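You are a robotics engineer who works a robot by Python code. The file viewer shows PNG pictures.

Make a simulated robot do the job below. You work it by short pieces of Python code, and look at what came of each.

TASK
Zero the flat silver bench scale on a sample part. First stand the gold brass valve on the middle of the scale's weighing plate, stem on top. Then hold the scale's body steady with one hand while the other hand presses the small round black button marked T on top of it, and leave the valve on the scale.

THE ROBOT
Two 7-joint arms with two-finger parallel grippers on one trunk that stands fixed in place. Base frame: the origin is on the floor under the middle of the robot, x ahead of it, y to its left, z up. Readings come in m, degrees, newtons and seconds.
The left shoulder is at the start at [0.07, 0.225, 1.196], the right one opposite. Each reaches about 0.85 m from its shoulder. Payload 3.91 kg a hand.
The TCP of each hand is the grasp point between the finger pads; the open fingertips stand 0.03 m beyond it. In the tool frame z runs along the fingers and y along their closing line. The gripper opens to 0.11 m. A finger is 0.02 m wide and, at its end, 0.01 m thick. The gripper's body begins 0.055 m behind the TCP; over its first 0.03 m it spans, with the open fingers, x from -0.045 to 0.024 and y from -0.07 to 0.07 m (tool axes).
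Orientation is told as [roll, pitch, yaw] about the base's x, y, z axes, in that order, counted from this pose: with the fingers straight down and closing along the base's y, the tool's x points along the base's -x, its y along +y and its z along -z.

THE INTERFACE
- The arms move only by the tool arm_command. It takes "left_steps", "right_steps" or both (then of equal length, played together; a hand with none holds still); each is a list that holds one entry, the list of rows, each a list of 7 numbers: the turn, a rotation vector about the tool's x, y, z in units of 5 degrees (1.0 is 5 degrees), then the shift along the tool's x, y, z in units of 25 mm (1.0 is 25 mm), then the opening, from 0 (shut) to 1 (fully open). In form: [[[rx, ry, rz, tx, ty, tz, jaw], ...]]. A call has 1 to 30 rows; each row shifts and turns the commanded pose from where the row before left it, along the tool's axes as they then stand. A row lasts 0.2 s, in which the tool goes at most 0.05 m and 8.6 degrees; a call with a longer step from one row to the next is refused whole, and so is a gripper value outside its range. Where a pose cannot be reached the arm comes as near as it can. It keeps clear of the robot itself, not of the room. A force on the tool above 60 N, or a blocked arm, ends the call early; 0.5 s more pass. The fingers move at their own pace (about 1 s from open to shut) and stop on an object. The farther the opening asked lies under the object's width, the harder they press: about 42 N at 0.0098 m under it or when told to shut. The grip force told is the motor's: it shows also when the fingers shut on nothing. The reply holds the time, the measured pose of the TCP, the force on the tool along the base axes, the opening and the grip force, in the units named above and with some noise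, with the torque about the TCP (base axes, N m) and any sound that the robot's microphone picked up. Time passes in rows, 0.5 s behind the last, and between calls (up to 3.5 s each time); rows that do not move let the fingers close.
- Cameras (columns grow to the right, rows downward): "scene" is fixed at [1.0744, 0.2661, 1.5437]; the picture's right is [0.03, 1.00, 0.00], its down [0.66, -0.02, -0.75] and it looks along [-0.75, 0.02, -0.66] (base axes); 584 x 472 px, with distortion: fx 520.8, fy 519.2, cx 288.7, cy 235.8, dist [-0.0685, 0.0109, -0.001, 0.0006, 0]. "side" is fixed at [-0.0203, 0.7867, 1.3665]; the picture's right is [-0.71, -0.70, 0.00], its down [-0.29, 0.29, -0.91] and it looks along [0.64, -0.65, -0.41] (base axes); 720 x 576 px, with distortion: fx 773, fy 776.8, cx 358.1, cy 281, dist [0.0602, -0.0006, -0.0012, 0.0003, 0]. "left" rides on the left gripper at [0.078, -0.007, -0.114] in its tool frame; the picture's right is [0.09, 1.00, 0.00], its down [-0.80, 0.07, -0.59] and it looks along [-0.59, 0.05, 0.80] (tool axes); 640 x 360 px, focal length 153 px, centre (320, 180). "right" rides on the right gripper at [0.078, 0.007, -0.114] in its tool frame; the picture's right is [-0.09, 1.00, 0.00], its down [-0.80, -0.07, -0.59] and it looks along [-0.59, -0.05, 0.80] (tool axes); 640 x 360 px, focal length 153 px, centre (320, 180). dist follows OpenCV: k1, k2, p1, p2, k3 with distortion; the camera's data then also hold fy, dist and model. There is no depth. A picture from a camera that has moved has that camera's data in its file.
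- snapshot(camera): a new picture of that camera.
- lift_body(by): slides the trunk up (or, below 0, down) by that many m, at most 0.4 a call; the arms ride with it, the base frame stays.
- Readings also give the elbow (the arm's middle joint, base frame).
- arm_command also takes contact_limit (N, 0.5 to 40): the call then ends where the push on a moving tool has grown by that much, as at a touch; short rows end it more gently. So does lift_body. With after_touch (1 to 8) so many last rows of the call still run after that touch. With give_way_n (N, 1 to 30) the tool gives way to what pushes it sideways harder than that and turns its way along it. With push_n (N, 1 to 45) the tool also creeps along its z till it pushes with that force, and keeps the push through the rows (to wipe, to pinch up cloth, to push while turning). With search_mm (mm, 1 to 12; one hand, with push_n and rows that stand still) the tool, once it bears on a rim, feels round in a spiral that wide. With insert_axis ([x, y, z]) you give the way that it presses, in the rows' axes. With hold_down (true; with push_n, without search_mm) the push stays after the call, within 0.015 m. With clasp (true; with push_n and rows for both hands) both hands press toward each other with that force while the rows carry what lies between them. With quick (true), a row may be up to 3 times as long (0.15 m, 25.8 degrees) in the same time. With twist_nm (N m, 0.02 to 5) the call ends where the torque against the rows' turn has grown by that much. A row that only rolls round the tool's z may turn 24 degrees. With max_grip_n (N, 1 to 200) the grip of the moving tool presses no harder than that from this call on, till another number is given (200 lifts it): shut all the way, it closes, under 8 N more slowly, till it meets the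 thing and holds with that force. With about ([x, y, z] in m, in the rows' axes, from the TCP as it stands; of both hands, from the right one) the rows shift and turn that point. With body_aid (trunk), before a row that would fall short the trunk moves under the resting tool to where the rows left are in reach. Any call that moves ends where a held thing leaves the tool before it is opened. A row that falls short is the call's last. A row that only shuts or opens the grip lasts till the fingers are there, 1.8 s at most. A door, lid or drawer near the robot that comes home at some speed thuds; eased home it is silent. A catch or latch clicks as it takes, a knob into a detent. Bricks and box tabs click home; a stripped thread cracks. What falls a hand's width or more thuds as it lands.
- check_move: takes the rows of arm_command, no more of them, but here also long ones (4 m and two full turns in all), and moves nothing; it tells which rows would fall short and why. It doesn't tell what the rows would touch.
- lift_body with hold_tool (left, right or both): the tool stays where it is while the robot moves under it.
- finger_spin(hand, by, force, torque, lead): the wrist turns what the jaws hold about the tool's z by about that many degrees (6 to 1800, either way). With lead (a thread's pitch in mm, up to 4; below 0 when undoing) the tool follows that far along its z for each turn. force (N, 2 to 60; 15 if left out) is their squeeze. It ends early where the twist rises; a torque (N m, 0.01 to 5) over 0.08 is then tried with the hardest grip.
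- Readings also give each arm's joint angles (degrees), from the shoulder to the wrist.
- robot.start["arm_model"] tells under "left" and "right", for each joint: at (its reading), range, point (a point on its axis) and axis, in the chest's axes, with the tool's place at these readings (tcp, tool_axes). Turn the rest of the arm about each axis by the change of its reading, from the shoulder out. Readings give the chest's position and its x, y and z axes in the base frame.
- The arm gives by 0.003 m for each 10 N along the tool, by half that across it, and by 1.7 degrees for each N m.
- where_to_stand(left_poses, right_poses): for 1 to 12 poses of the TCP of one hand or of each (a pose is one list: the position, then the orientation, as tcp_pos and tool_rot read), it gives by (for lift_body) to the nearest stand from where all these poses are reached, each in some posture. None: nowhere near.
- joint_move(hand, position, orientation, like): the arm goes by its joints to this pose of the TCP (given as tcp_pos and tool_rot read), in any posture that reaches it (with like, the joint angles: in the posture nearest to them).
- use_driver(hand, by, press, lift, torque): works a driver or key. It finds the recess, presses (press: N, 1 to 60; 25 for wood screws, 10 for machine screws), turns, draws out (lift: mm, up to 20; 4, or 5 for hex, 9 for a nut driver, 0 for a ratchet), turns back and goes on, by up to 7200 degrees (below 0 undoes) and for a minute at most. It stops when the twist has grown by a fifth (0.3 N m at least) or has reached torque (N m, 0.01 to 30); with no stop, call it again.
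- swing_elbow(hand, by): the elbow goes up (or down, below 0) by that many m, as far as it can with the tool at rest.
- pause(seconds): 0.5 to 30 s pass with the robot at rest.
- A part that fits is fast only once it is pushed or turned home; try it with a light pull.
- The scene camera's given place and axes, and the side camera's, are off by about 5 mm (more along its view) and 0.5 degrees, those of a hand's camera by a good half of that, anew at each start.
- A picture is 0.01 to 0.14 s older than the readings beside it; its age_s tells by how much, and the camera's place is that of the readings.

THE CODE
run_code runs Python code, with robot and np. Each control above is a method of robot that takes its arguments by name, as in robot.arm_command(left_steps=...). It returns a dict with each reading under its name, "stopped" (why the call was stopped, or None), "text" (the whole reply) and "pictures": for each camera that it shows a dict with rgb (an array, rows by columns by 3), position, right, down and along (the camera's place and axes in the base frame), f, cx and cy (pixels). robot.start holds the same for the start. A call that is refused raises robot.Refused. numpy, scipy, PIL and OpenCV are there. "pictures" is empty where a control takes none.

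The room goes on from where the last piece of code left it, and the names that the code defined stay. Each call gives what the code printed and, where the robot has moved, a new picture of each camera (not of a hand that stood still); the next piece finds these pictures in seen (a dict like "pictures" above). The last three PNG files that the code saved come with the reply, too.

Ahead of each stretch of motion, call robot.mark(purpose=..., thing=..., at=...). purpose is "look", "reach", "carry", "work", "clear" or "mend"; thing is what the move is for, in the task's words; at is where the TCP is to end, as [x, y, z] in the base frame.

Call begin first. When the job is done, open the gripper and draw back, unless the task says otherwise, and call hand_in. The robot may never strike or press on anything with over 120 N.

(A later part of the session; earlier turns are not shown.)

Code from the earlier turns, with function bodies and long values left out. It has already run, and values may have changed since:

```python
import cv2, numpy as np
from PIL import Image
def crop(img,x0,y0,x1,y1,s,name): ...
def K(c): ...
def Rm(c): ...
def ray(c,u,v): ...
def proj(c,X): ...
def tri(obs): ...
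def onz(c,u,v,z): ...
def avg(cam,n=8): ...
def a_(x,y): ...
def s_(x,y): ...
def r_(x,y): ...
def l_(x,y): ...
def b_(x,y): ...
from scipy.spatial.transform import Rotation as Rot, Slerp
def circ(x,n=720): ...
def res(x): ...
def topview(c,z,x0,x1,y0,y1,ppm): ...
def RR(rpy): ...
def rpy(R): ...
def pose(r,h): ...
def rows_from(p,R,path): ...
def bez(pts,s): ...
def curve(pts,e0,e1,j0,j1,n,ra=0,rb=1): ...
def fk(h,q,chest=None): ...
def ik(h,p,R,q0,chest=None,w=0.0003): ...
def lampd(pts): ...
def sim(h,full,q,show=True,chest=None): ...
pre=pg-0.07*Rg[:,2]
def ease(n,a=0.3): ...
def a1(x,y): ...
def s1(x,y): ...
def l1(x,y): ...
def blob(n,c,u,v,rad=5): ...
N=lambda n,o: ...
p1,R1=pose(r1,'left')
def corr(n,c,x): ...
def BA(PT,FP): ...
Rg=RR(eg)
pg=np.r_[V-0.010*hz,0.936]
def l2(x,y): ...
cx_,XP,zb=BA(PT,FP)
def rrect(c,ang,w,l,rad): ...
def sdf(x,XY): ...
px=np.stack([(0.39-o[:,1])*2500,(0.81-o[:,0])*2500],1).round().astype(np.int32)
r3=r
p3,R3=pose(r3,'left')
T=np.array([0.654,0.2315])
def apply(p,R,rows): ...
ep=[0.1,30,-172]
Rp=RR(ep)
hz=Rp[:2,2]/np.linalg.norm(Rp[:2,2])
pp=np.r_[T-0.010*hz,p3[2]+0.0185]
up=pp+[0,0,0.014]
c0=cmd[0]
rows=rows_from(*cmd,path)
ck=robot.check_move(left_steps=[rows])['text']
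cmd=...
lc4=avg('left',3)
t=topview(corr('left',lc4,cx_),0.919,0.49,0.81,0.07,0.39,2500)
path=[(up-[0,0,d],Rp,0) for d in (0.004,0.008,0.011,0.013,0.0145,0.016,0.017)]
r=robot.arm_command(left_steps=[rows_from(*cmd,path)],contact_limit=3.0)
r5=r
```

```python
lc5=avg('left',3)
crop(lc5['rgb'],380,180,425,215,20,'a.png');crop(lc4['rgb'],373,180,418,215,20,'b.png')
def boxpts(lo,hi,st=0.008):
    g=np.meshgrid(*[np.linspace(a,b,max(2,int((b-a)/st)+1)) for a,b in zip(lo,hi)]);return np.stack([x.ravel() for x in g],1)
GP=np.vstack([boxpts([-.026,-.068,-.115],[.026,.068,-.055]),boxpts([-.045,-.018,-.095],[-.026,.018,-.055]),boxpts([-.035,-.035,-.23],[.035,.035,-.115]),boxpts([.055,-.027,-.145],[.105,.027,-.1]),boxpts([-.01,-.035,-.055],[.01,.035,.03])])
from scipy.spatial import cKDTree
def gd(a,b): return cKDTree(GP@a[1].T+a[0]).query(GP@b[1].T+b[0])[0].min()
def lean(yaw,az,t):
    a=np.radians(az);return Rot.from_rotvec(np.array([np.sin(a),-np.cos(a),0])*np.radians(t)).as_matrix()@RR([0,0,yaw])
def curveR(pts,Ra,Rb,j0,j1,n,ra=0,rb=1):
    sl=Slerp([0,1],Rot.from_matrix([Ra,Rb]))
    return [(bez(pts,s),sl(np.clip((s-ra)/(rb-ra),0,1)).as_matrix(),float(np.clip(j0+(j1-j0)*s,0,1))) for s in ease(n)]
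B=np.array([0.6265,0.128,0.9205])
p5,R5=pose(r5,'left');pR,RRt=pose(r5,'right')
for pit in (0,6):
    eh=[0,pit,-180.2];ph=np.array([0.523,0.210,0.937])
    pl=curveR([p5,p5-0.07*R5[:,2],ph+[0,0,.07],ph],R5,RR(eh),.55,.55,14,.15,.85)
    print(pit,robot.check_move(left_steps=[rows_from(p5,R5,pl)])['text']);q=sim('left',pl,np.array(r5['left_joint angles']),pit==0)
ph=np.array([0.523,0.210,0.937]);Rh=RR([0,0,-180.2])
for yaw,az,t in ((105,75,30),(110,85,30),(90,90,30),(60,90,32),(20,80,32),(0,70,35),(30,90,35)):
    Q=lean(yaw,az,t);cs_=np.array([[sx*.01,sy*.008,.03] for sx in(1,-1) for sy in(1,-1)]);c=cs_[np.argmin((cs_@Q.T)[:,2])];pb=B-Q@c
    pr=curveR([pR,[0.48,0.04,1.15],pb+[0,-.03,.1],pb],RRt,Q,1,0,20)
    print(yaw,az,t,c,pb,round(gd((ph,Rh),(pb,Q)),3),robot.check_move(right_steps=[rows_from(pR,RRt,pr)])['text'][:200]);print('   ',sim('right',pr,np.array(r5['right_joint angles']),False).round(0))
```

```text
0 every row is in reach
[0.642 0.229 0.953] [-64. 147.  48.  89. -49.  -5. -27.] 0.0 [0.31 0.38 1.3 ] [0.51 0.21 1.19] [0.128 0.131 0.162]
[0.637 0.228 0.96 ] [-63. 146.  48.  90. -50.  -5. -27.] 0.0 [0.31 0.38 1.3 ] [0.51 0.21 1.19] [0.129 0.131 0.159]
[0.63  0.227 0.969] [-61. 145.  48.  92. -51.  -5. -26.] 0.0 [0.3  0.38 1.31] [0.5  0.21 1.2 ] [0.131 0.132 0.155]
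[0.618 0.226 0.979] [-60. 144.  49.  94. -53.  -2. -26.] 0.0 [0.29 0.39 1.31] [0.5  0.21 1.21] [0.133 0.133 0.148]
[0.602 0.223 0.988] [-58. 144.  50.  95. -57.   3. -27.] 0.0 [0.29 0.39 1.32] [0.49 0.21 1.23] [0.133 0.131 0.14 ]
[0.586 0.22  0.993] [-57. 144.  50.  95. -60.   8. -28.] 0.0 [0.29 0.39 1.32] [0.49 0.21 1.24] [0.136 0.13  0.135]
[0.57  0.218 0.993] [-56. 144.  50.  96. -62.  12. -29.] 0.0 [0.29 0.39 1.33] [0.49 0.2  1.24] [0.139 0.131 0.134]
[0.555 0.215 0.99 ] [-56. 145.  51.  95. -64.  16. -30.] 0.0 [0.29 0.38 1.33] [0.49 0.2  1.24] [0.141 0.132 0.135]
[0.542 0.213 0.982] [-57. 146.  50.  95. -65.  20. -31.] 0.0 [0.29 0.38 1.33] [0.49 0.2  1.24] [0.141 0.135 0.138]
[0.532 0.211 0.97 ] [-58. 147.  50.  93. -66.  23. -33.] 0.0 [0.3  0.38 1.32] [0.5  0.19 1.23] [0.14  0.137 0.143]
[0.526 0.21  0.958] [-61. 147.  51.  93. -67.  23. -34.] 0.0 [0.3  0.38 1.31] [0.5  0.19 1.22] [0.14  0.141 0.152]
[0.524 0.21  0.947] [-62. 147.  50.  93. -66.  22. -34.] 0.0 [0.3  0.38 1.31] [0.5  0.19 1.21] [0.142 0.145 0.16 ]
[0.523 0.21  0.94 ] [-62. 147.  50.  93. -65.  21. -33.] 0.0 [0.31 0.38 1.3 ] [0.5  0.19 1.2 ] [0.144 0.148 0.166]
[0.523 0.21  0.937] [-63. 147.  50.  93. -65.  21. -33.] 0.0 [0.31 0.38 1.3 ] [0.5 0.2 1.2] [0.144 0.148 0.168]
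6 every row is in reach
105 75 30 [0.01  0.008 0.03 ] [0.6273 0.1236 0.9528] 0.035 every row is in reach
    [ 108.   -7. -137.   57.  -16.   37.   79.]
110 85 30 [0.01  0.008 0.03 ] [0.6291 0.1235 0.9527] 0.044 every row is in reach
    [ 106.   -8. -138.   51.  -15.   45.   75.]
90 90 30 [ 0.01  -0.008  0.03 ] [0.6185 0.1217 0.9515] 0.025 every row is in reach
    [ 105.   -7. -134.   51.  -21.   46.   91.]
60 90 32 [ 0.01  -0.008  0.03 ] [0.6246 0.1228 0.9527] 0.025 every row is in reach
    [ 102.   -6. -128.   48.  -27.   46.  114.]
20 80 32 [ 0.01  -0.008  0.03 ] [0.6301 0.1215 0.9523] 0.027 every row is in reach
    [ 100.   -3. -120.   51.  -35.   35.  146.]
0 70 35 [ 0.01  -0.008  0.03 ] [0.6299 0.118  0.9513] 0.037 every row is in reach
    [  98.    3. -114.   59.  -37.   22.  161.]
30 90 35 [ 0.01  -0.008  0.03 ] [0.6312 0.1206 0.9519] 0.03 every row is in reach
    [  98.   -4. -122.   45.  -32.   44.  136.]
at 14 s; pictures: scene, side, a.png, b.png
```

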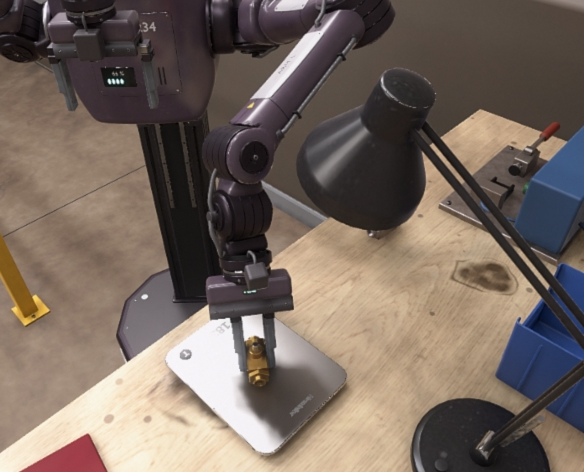

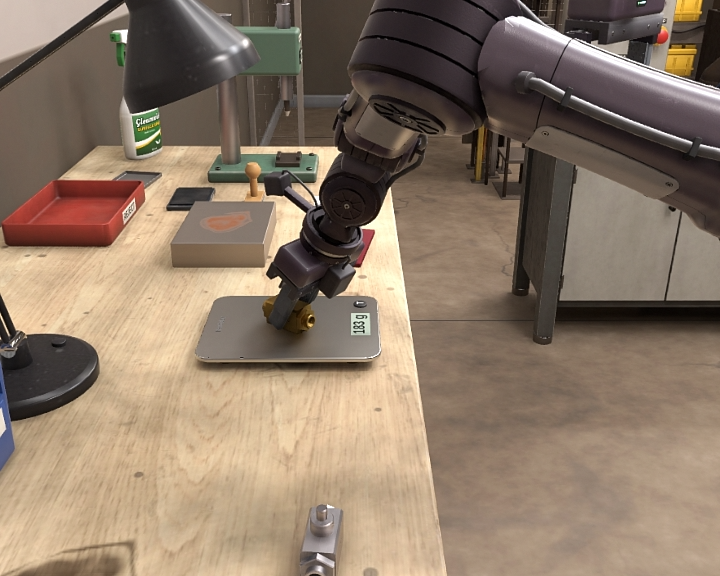

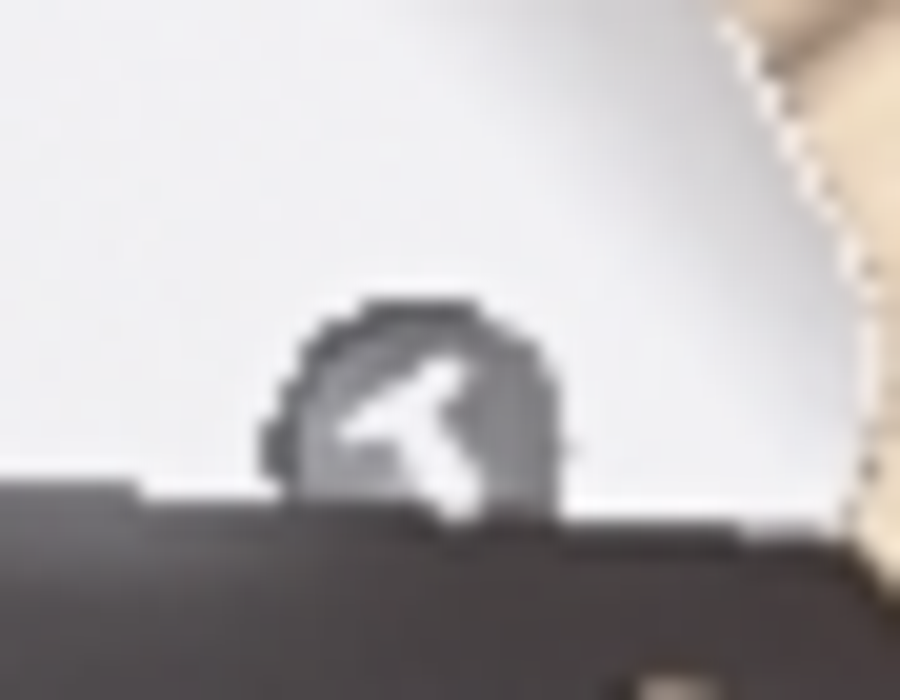

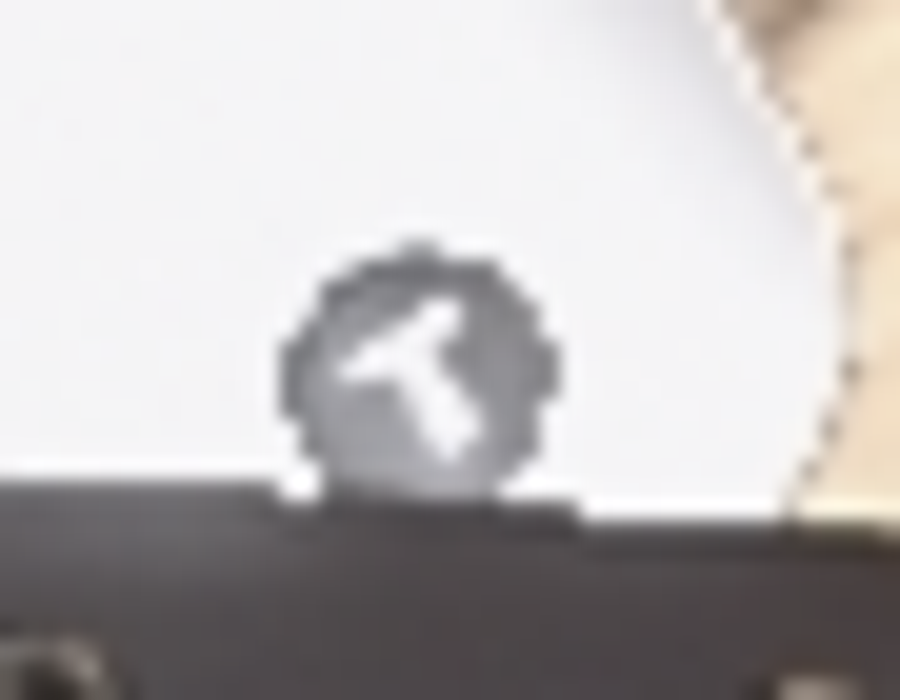

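```python
c4=corr('left',lc4,cx_);c5=corr('left',lc5,cx_)
print(onz(c4,373+420/20-.5,180+380/20-.5,0.9195),onz(c5,380+417/20-.5,180+448/20-.5,0.9195))
Q=lean(110,82,30);ctip=np.array([.009,.0065,.03]);pb=B-Q@ctip;hov=pb+[0,0,.022]
hl=ph+[0,0,.024]
cL=(np.array([0.6441,0.2301,0.9510]),Rp)
pl=[(cL[0],Rp,.36),(cL[0],Rp,.46),(cL[0],Rp,.55)]+curveR([cL[0],cL[0]-0.06*Rp[:,2],hl+[0,0,.04],hl],Rp,Rh,.55,.55,14,.15,.9)
pr=[(pR,RRt,1.)]*3+curveR([pR,[0.47,-0.01,1.15],hov+[-.01,-.06,.07],hov],RRt,Q,1,0,21)
pl+= [pl[-1]]*(len(pr)-len(pl))
rl,rr=rows_from(*cL,pl),rows_from(pR,RRt,pr)
print(np.linalg.norm(np.array(rr)[:,:3],axis=1).max()*5,len(rr))
print(robot.check_move(left_steps=[rl+rows_from(hl,Rh,[(ph,Rh,.4)]*2)],right_steps=[rr+rows_from(hov,Q,[(hov,Q,0),(pb-[0,0,.005],Q,0)])])['text'])
ql,qr=np.array(r5['left_joint angles']),np.array(r5['right_joint angles'])
def seg(p): return np.vstack([p[a]+np.linspace(0,1,12)[:,None]*(p[b]-p[a]) for a,b in[(3,4),(4,5),(5,6)]])
for a,b in zip(pl,pr):
    ql,_=ik('left',a[0],a[1],ql);qr,_=ik('right',b[0],b[1],qr);A_,B_=seg(fk('left',ql)[0]),seg(fk('right',qr)[0])
    print(b[0],round(gd(a,b),3),round(cKDTree(A_).query(B_)[0].min(),3),round(cKDTree(A_).query(GP@b[1].T+b[0])[0].min(),3),a[0])
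```

```text
[0.6272 0.1285 0.9195] [0.6274 0.1285 0.9195]
7.6638490046753995 24
every row is in reach
[0.3756 0.0253 1.212 ] 0.173 0.282 0.182 [0.6441 0.2301 0.951 ]
[0.3756 0.0253 1.212 ] 0.173 0.282 0.182 [0.6441 0.2301 0.951 ]
[0.3756 0.0253 1.212 ] 0.173 0.282 0.182 [0.6441 0.2301 0.951 ]
[0.3771 0.0247 1.211 ] 0.171 0.28 0.18 [0.643  0.2299 0.9529]
[0.3818 0.0232 1.2079] 0.164 0.276 0.176 [0.6393 0.2294 0.9582]
[0.3897 0.0209 1.2027] 0.153 0.267 0.168 [0.6323 0.2284 0.9661]
[0.4011 0.0185 1.195 ] 0.143 0.253 0.156 [0.6209 0.2266 0.9753]
[0.4162 0.0166 1.1847] 0.126 0.238 0.145 [0.6055 0.2241 0.9834]
[0.4352 0.016  1.1714] 0.11 0.223 0.137 [0.589  0.2213 0.9884]
[0.4572 0.0176 1.1557] 0.099 0.211 0.131 [0.5724 0.2185 0.9905]
[0.4795 0.0212 1.1391] 0.095 0.202 0.128 [0.5568 0.2159 0.9897]
[0.5014 0.0267 1.1221] 0.081 0.195 0.126 [0.543  0.2135 0.9861]
[0.5228 0.0339 1.1047] 0.073 0.19 0.125 [0.5322 0.2116 0.9799]
[0.5431 0.0426 1.0872] 0.066 0.186 0.126 [0.5261 0.2105 0.9727]
[0.5621 0.0524 1.0696] 0.058 0.187 0.125 [0.5236 0.2101 0.9666]
[0.5793 0.0633 1.0522] 0.049 0.189 0.121 [0.523  0.21   0.9624]
[0.5946 0.0748 1.035 ] 0.045 0.19 0.119 [0.523 0.21  0.961]
[0.6072 0.0869 1.0183] 0.047 0.19 0.12 [0.523 0.21  0.961]
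[0.6162 0.0977 1.0041] 0.048 0.188 0.119 [0.523 0.21  0.961]
[0.6217 0.1066 0.9929] 0.046 0.186 0.119 [0.523 0.21  0.961]
[0.6248 0.1135 0.9844] 0.045 0.184 0.12 [0.523 0.21  0.961]
[0.6264 0.1185 0.9786] 0.044 0.183 0.121 [0.523 0.21  0.961]
[0.6271 0.1214 0.9751] 0.044 0.182 0.121 [0.523 0.21  0.961]
[0.6272 0.1224 0.974 ] 0.043 0.181 0.121 [0.523 0.21  0.961]
at 14 s; pictures: scene, side
```

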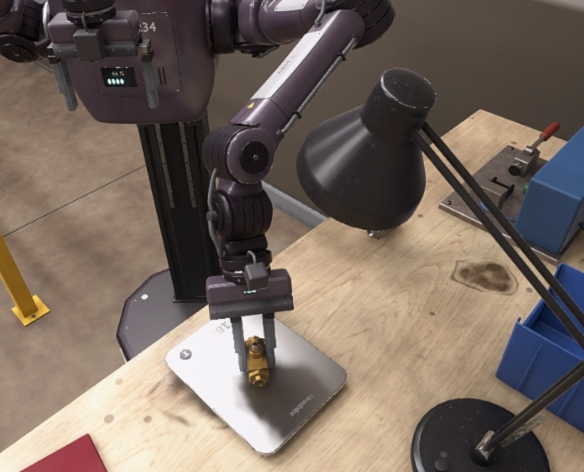

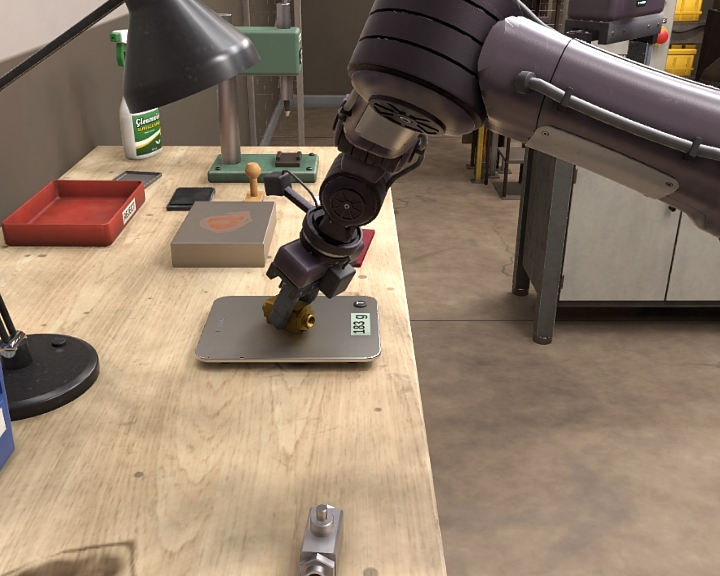

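```python
robot.mark(purpose="clear",thing="gold brass valve",at=[float(x) for x in p5])
r=robot.arm_command(left_steps=[[[0,0,0,0,0,0,.55]]]);print(r['left_finger_gap'],r['left_tcp_pos'],r['stopped'])
s6=robot.snapshot(camera='side')['pictures']['side'];crop(s6['rgb'],180,270,400,380,5,'a.png')
robot.mark(purpose="reach",thing="scale's body",at=[float(x) for x in ph])
r=robot.arm_command(left_steps=[rl[3:]],right_steps=[rr[3:]]);print(r['text']);r6=r;print(hl,hov)
```

```text
0.0603 [0.6432, 0.2291, 0.9513] None
clock: 20.2
left_tcp_pos: [0.52, 0.2095, 0.9629]
left_tool_rot: [0.2, 0.2, 179.7]
left_contact_force: [-0.3, 0.9, 0.1]
left_wrist_torque: [0.01, 0.0, 0.0]
left_finger_gap: 0.0603
left_finger_force: 0.1
left_joint angles: [-58.8, 145.7, 50.5, 96.1, -66.4, 22.7, -32.5]
left_elbow: [0.2956, 0.3809, 1.3214]
right_tcp_pos: [0.6252, 0.1216, 0.975]
right_tool_rot: [-15.3, -26.2, 113.4]
right_contact_force: [-0.1, -0.2, 0.0]
right_wrist_torque: [0.02, 0.0, 0.03]
right_finger_gap: 0.0
right_finger_force: 32.5
right_joint angles: [108.6, -4.4, -130.7, 57.2, -23.8, 40.2, 69.3]
right_elbow: [0.3555, -0.187, 1.2802]
left joints allow a turn about the tool's z of: [140.0, -200.0]
right joints allow a turn about the tool's z of: [160.0, -260.0]
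trunk travel left (down, up): [-0.692, 0.248]
chest position: [0.0072, 0.0013, 1.1962]
chest axes: [[1.0, 0.0, -0.005], [0.0, 1.0, -0.0012], [0.005, 0.0012, 1.0]]
[0.523 0.21  0.961] [0.6272 0.1224 0.974 ]
at 20 s; pictures: scene, right, left, side, a.png
```

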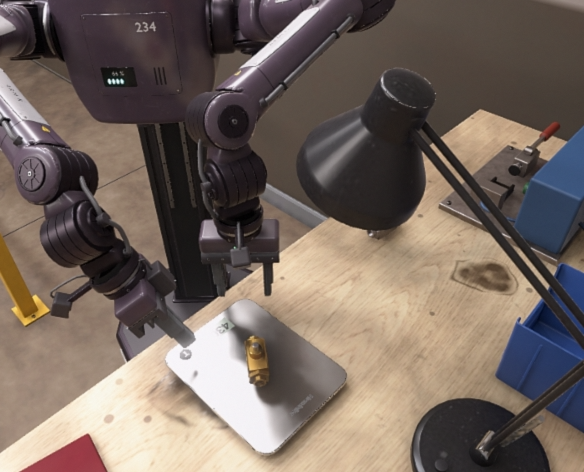

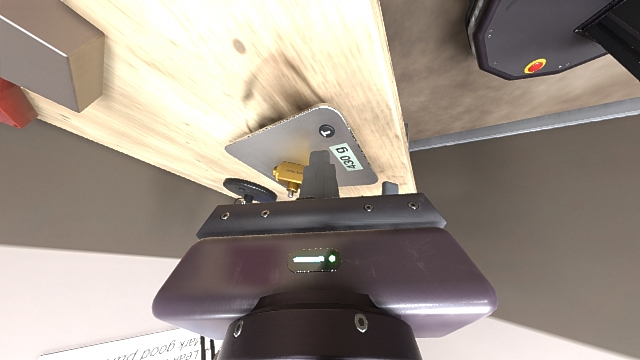

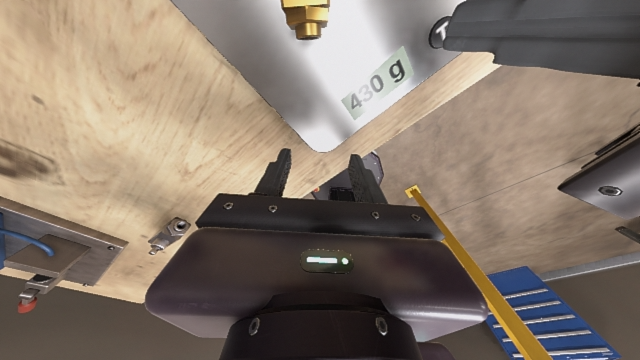

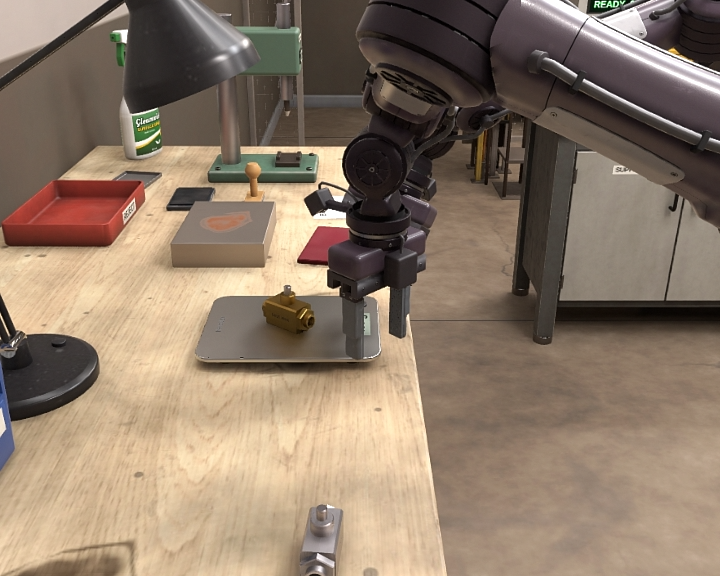

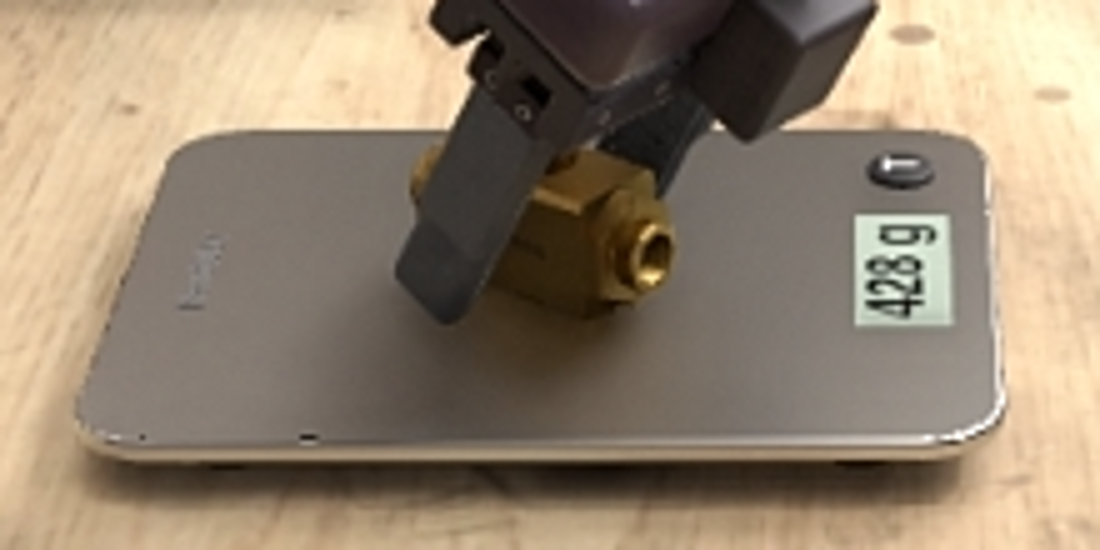

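```python
lc6,rc6,sc6,sd6=avg('left',3),avg('right',3),avg('scene',3),avg('side',3)
SF2=[0.6493,0.2270,44.8,0.170,0.219,0.022]
o=rrect(np.array(SF2[:2]),*SF2[2:]);px2=np.stack([(0.28-o[:,1])*5000,(0.67-o[:,0])*5000],1).round().astype(np.int32)
t=topview(corr('left',lc6,cx_),0.918,0.49,0.67,0.09,0.28,5000);cv2.polylines(t,[px2],True,(255,0,0),1)
t2=topview(corr('right',rc6,cx_),0.918,0.49,0.67,0.09,0.28,5000);cv2.polylines(t2,[px2],True,(255,0,0),1)
Image.fromarray(np.hstack([t,t2])).save('a.png')
crop(rc6['rgb'],280,90,400,200,9,'b.png');crop(lc6['rgb'],330,0,510,130,6,'c.png')
```

```text
at 20 s; pictures: a.png, b.png, c.png
```

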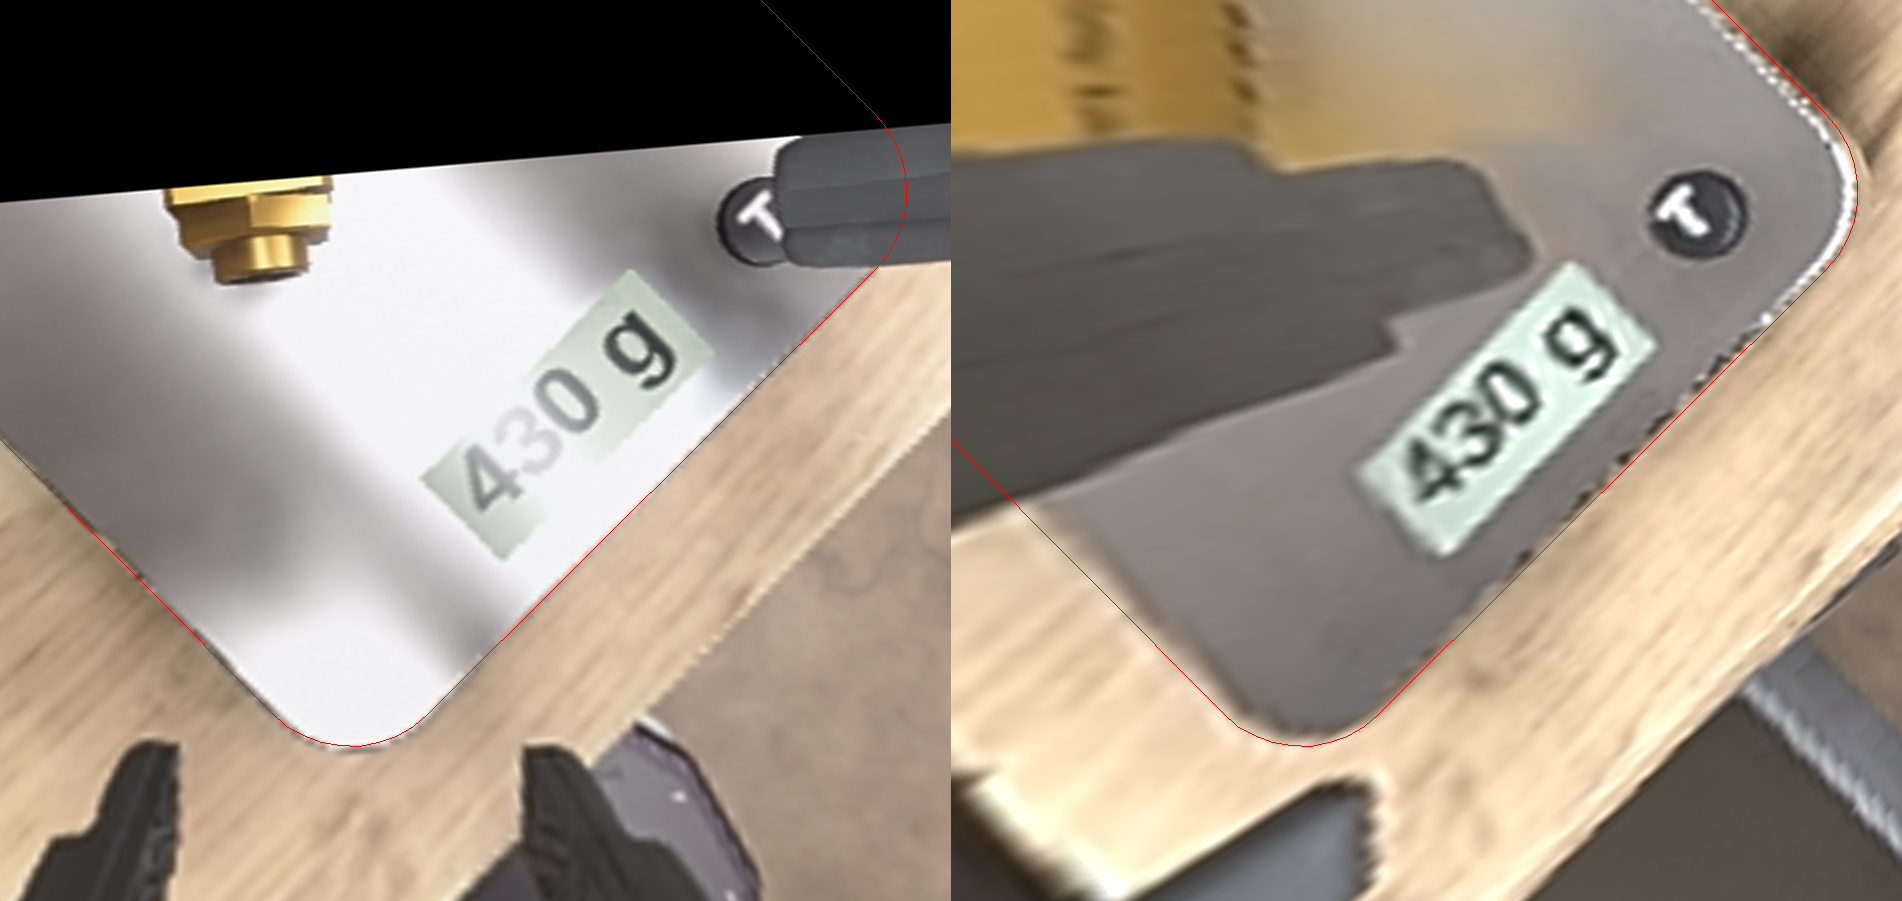

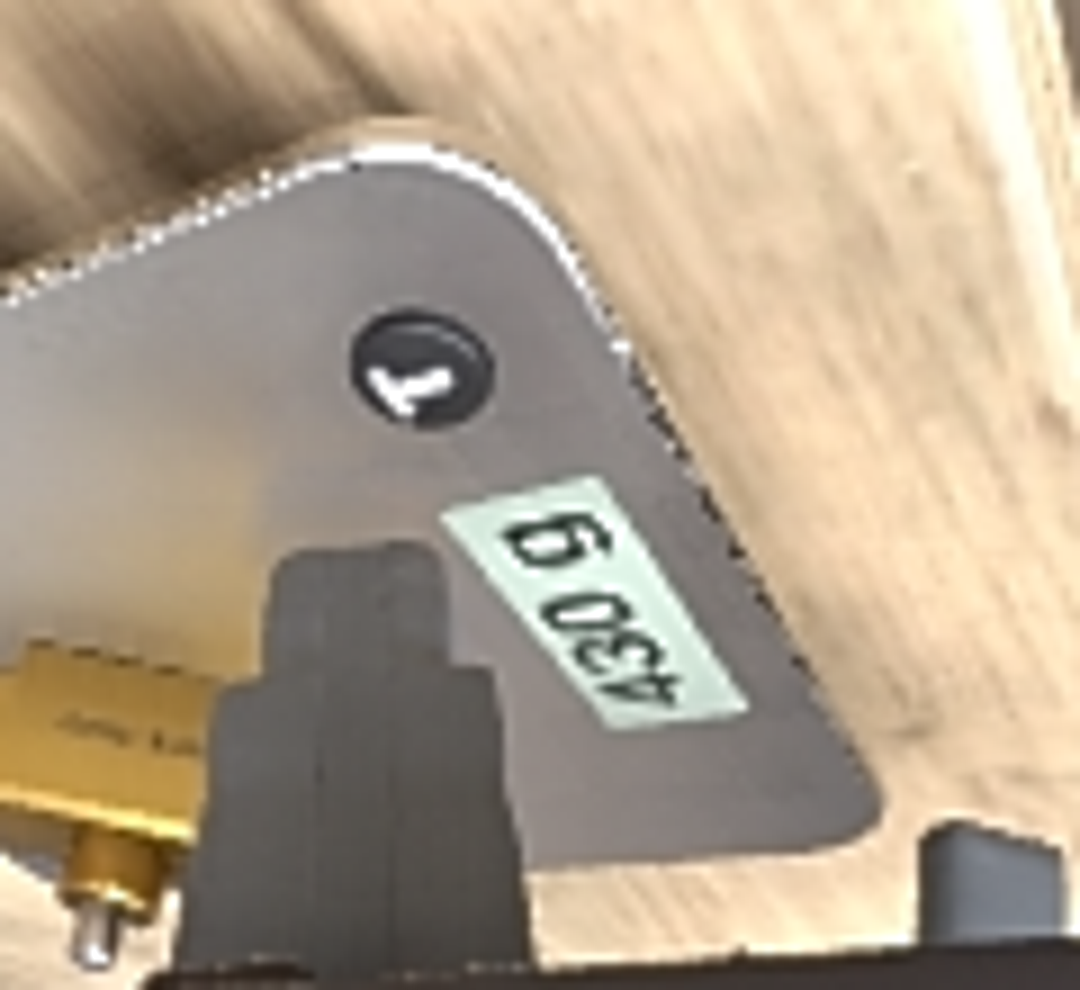

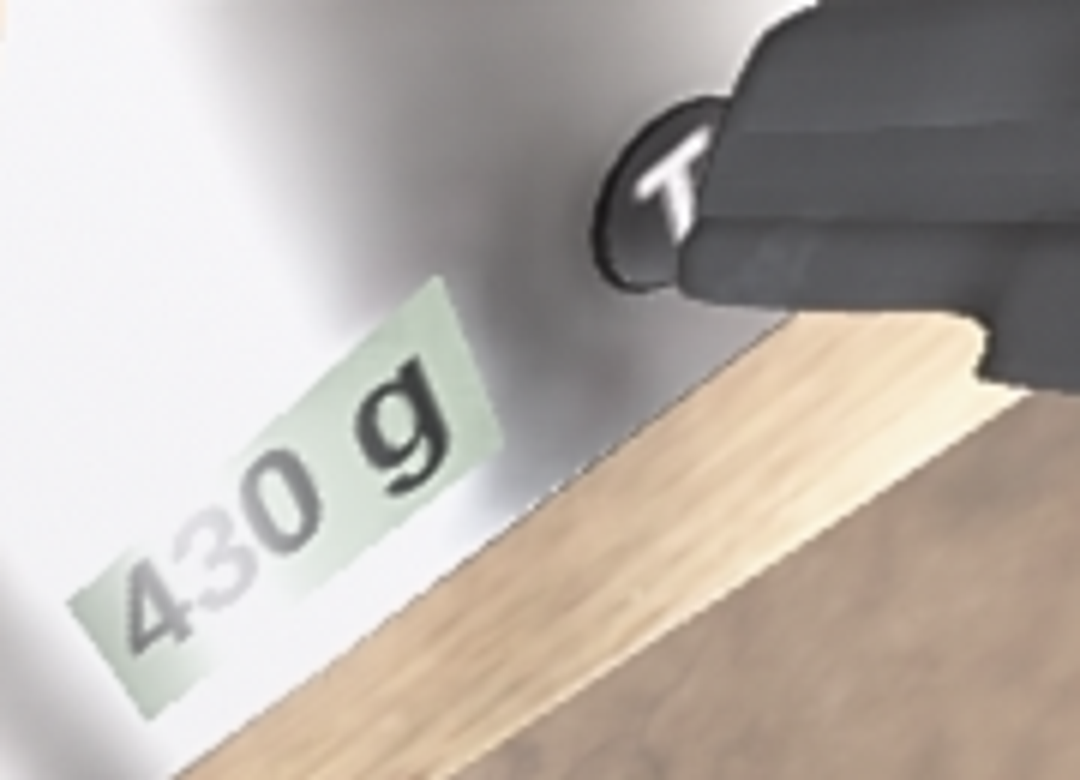

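```python
p6,R6=pose(r6,'left')
ph=np.array([0.5235,0.2096,0.9375])
robot.mark(purpose="reach",thing="scale's body",at=[float(x) for x in ph])
r=robot.arm_command(left_steps=[rows_from(p6,R6,curveR([p6,ph],R6,R6,.55,.5,4))],contact_limit=5);print(r['text']);r7=r
if not r['stopped']:
    robot.mark(purpose="work",thing="scale's body",at=[float(x) for x in ph])
    r=robot.arm_command(left_steps=[[[0,0,0,0,0,0,0.]]],max_grip_n=7);print(r['text']);r8=r
```

```text
clock: 21.7
left_tcp_pos: [0.5261, 0.2108, 0.9358]
left_tool_rot: [0.3, 0.1, 179.7]
left_contact_force: [-0.5, -0.4, 0.1]
left_wrist_torque: [-0.03, -0.03, 0.01]
left_finger_gap: 0.0546
left_finger_force: 0.1
left_joint angles: [-62.5, 146.1, 50.4, 94.3, -64.7, 20.6, -33.1]
left_elbow: [0.3051, 0.3791, 1.3015]
right_tcp_pos: [0.6248, 0.122, 0.975]
right_tool_rot: [-15.2, -26.2, 113.4]
right_contact_force: [-0.2, -0.2, -0.8]
right_wrist_torque: [0.01, -0.03, -0.03]
right_finger_gap: 0.0
right_finger_force: 32.3
right_joint angles: [108.7, -4.3, -130.6, 57.4, -23.8, 40.2, 69.3]
right_elbow: [0.3587, -0.1892, 1.2793]
left joints allow a turn about the tool's z of: [130.0, -200.0]
trunk travel left (down, up): [-0.692, 0.248]
chest position: [0.0074, 0.0015, 1.1957]
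chest axes: [[1.0, 0.0, -0.0052], [0.0, 1.0, -0.0014], [0.0052, 0.0014, 1.0]]
clock: 23.4
left_tcp_pos: [0.5222, 0.2092, 0.9353]
left_tool_rot: [-0.1, -0.2, 179.7]
left_contact_force: [-3.2, 0.3, 0.6]
left_mean force: [-1.97, -0.48, 0.11]
left_wrist_torque: [0.04, 0.1, 0.01]
left_finger_gap: 0.0348
left_finger_force: 4.3
left_joint angles: [-62.5, 146.4, 50.3, 94.3, -64.9, 20.8, -33.0]
left_elbow: [0.3049, 0.378, 1.3053]
right_tcp_pos: [0.6244, 0.1215, 0.9759]
right_tool_rot: [-15.3, -26.2, 113.4]
right_contact_force: [-0.1, 1.1, -0.1]
right_mean force: [0.1, -0.06, 0.0]
right_wrist_torque: [-0.01, 0.0, 0.03]
right_finger_gap: 0.0
right_finger_force: 32.6
right_joint angles: [108.7, -4.4, -130.6, 57.1, -23.9, 40.3, 69.3]
right_elbow: [0.3587, -0.1892, 1.2793]
left joints allow a turn about the tool's z of: [130.0, -200.0]
trunk travel left (down, up): [-0.692, 0.248]
chest position: [0.0051, 0.0011, 1.1969]
chest axes: [[1.0, 0.0002, -0.004], [-0.0002, 1.0, -0.0009], [0.004, 0.0009, 1.0]]
at 23 s; pictures: scene, left, side
```

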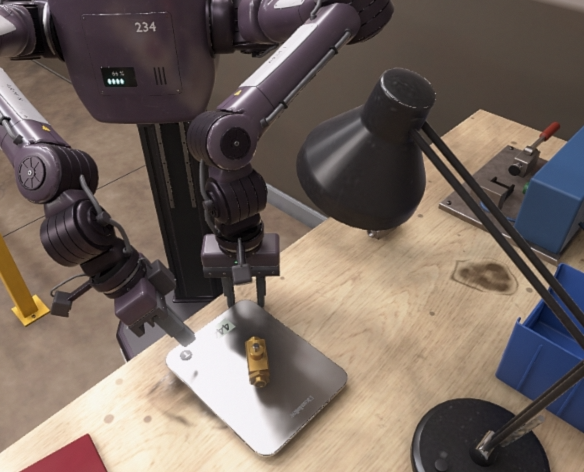

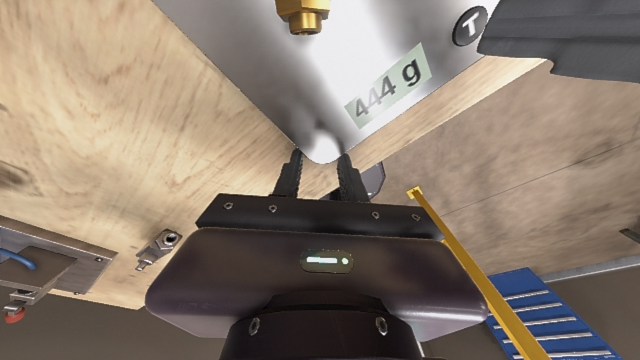

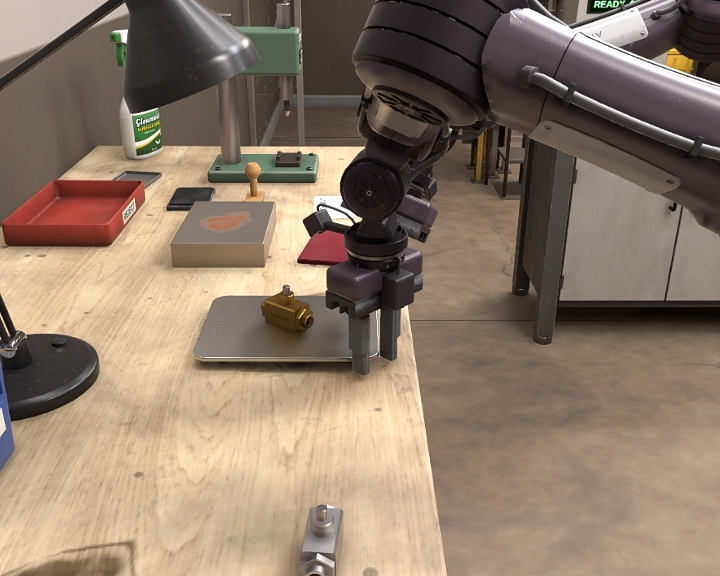

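```python
r=robot.pause(seconds=1.0);print(r['text']);r9=r
lc9,rc9=avg('left',2),avg('right',2)
t=topview(corr('left',lc9,cx_),0.918,0.49,0.67,0.09,0.28,5000);cv2.polylines(t,[px2],True,(255,0,0),1)
t2=topview(corr('right',rc9,cx_),0.918,0.49,0.67,0.09,0.28,5000);cv2.polylines(t2,[px2],True,(255,0,0),1)
Image.fromarray(np.hstack([t,t2])).save('a.png')
```

```text
clock: 24.4
left_tcp_pos: [0.5222, 0.2093, 0.9353]
left_tool_rot: [0.0, -0.1, 179.6]
left_contact_force: [-4.1, 0.0, 0.7]
left_mean force: [-4.98, 0.1, 0.77]
left_wrist_torque: [-0.04, 0.05, 0.0]
left_finger_gap: 0.0349
left_finger_force: 3.9
left_joint angles: [-62.4, 146.3, 50.3, 94.4, -64.8, 20.8, -33.0]
left_elbow: [0.3052, 0.375, 1.3048]
right_tcp_pos: [0.6246, 0.1216, 0.9757]
right_tool_rot: [-15.3, -26.2, 113.4]
right_contact_force: [-0.2, -0.1, 0.2]
right_mean force: [-0.28, -0.1, -0.11]
right_wrist_torque: [0.0, -0.04, 0.0]
right_finger_gap: 0.0
right_finger_force: 32.7
right_joint angles: [108.7, -4.4, -130.6, 57.1, -23.8, 40.3, 69.3]
right_elbow: [0.3587, -0.1892, 1.2793]
trunk travel left (down, up): [-0.692, 0.248]
chest position: [0.0053, 0.0016, 1.1969]
chest axes: [[1.0, 0.0, -0.0042], [0.0, 1.0, -0.0013], [0.0042, 0.0013, 1.0]]
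at 24 s; pictures: scene, side, a.png
```

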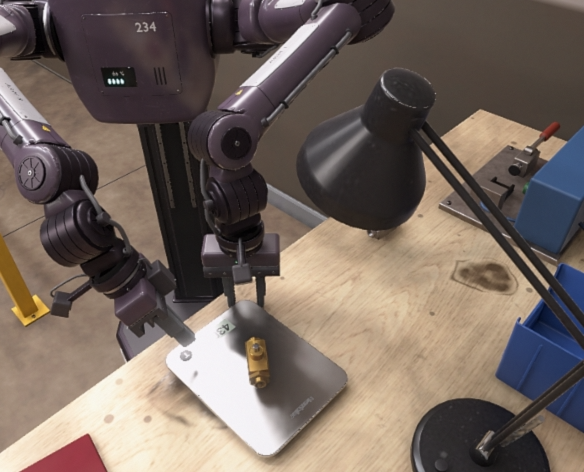

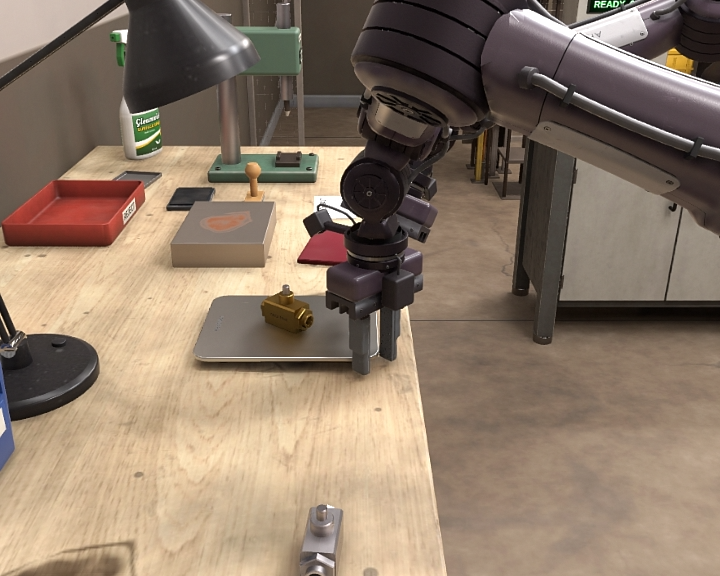

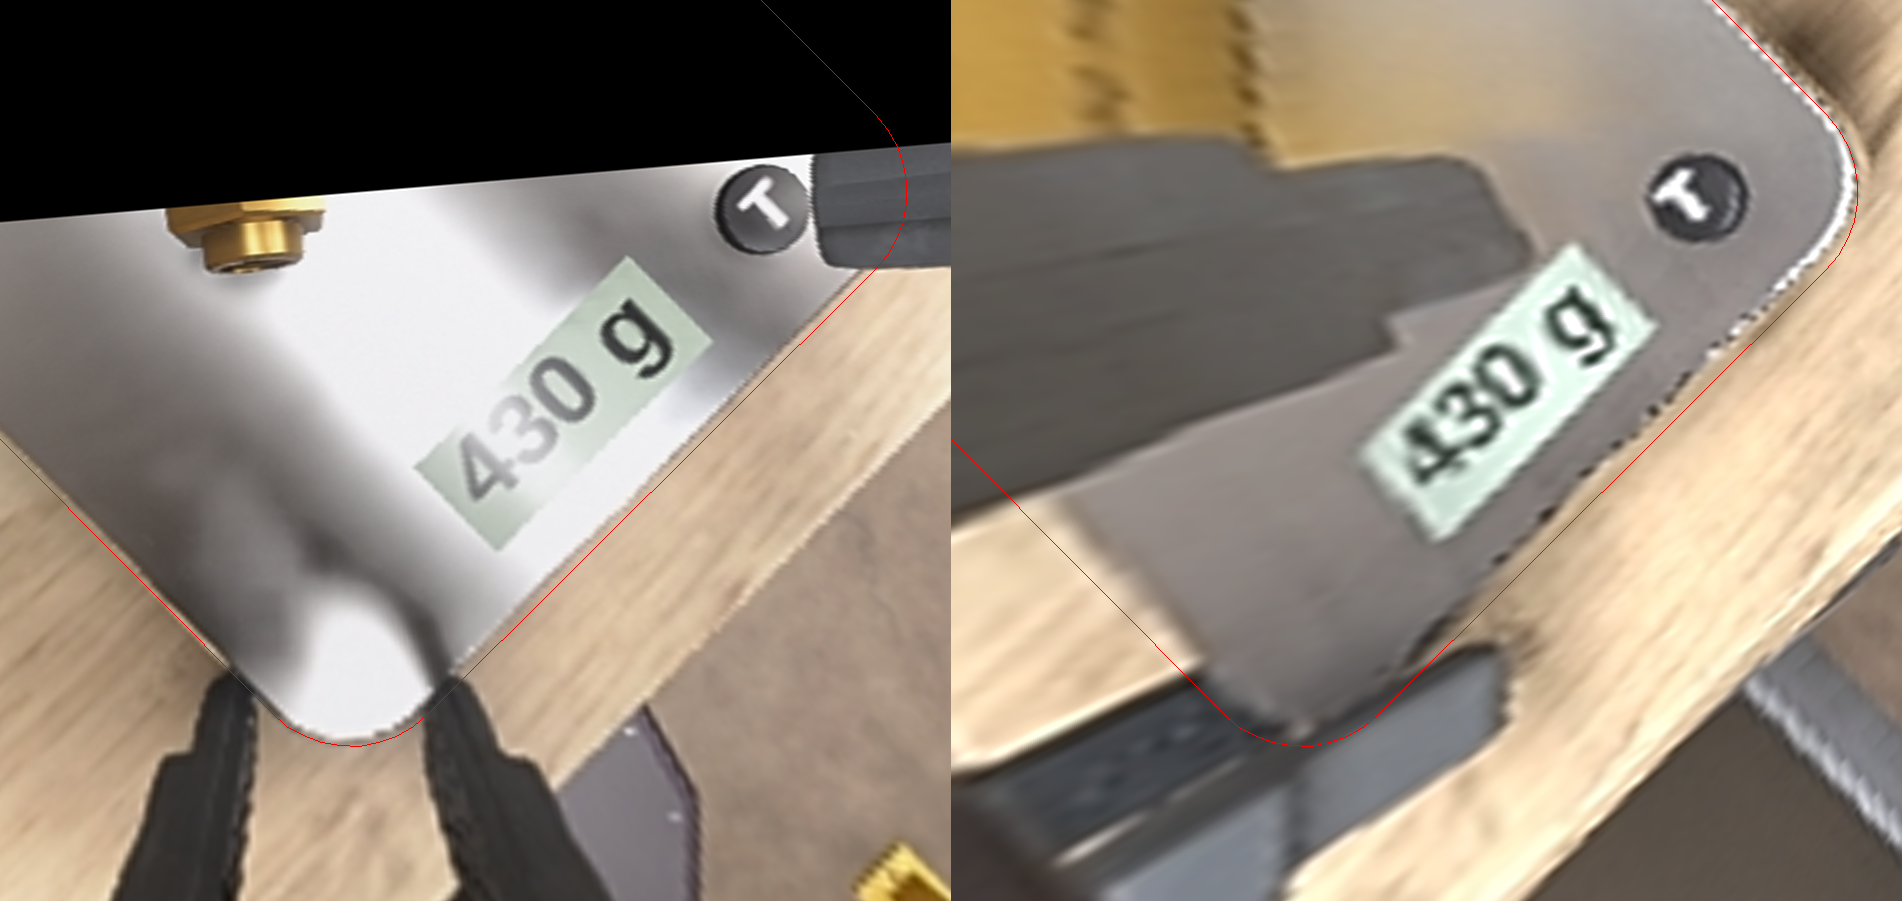

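```python
pb2=pb+[0.003,0.0008,0]
zz=[.018,.013,.008,.005,.003,.002,.001,0,-.001,-.002,-.003,-.004,-.005,-.006,-.007]
path=[(np.r_[(hov+(pb2-hov)*min(1,(i+1)/3))[:2],pb2[2]+z],Q,0) for i,z in enumerate(zz)]
last=path[-1][0];path+=[(last+[0,0,d],Q,0) for d in (.003,.010,.018,.022)]
robot.mark(purpose="work",thing="small round black button marked T",at=[float(x) for x in pb2])
r=robot.arm_command(right_steps=[rows_from(hov,Q,path)],contact_limit=6.5,after_touch=4);print(r['text']);r10=r
lc10=avg('left',1);Image.fromarray(lc10['rgb']).resize((1280,720),Image.BICUBIC).save('a.png')
```

```text
clock: 29.7
left_tcp_pos: [0.5206, 0.2099, 0.9354]
left_tool_rot: [0.2, -0.7, 179.4]
left_contact_force: [-4.8, 0.6, 0.6]
left_wrist_torque: [-0.01, 0.09, -0.02]
left_finger_gap: 0.0177
left_finger_force: 2.3
left_joint angles: [-62.4, 146.4, 50.0, 94.4, -64.7, 21.3, -33.2]
left_elbow: [0.3053, 0.3783, 1.3068]
right_tcp_pos: [0.6272, 0.1217, 0.968]
right_tool_rot: [-15.3, -26.2, 113.4]
right_contact_force: [-0.1, -0.1, 0.6]
right_wrist_torque: [-0.01, -0.02, -0.03]
right_finger_gap: 0.0
right_finger_force: 32.3
right_joint angles: [105.5, -4.4, -126.8, 54.1, -29.5, 39.3, 63.6]
right_elbow: [0.3592, -0.1865, 1.2651]
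right joints allow a turn about the tool's z of: [170.0, -260.0]
a touch in row 16; it went on from row 17
trunk travel left (down, up): [-0.693, 0.247]
chest position: [0.0044, 0.0017, 1.1961]
chest axes: [[1.0, 0.0001, -0.0042], [-0.0001, 1.0, -0.0011], [0.0042, 0.0011, 1.0]]
heard: click
at 30 s; pictures: scene, right, left, side, a.png
```

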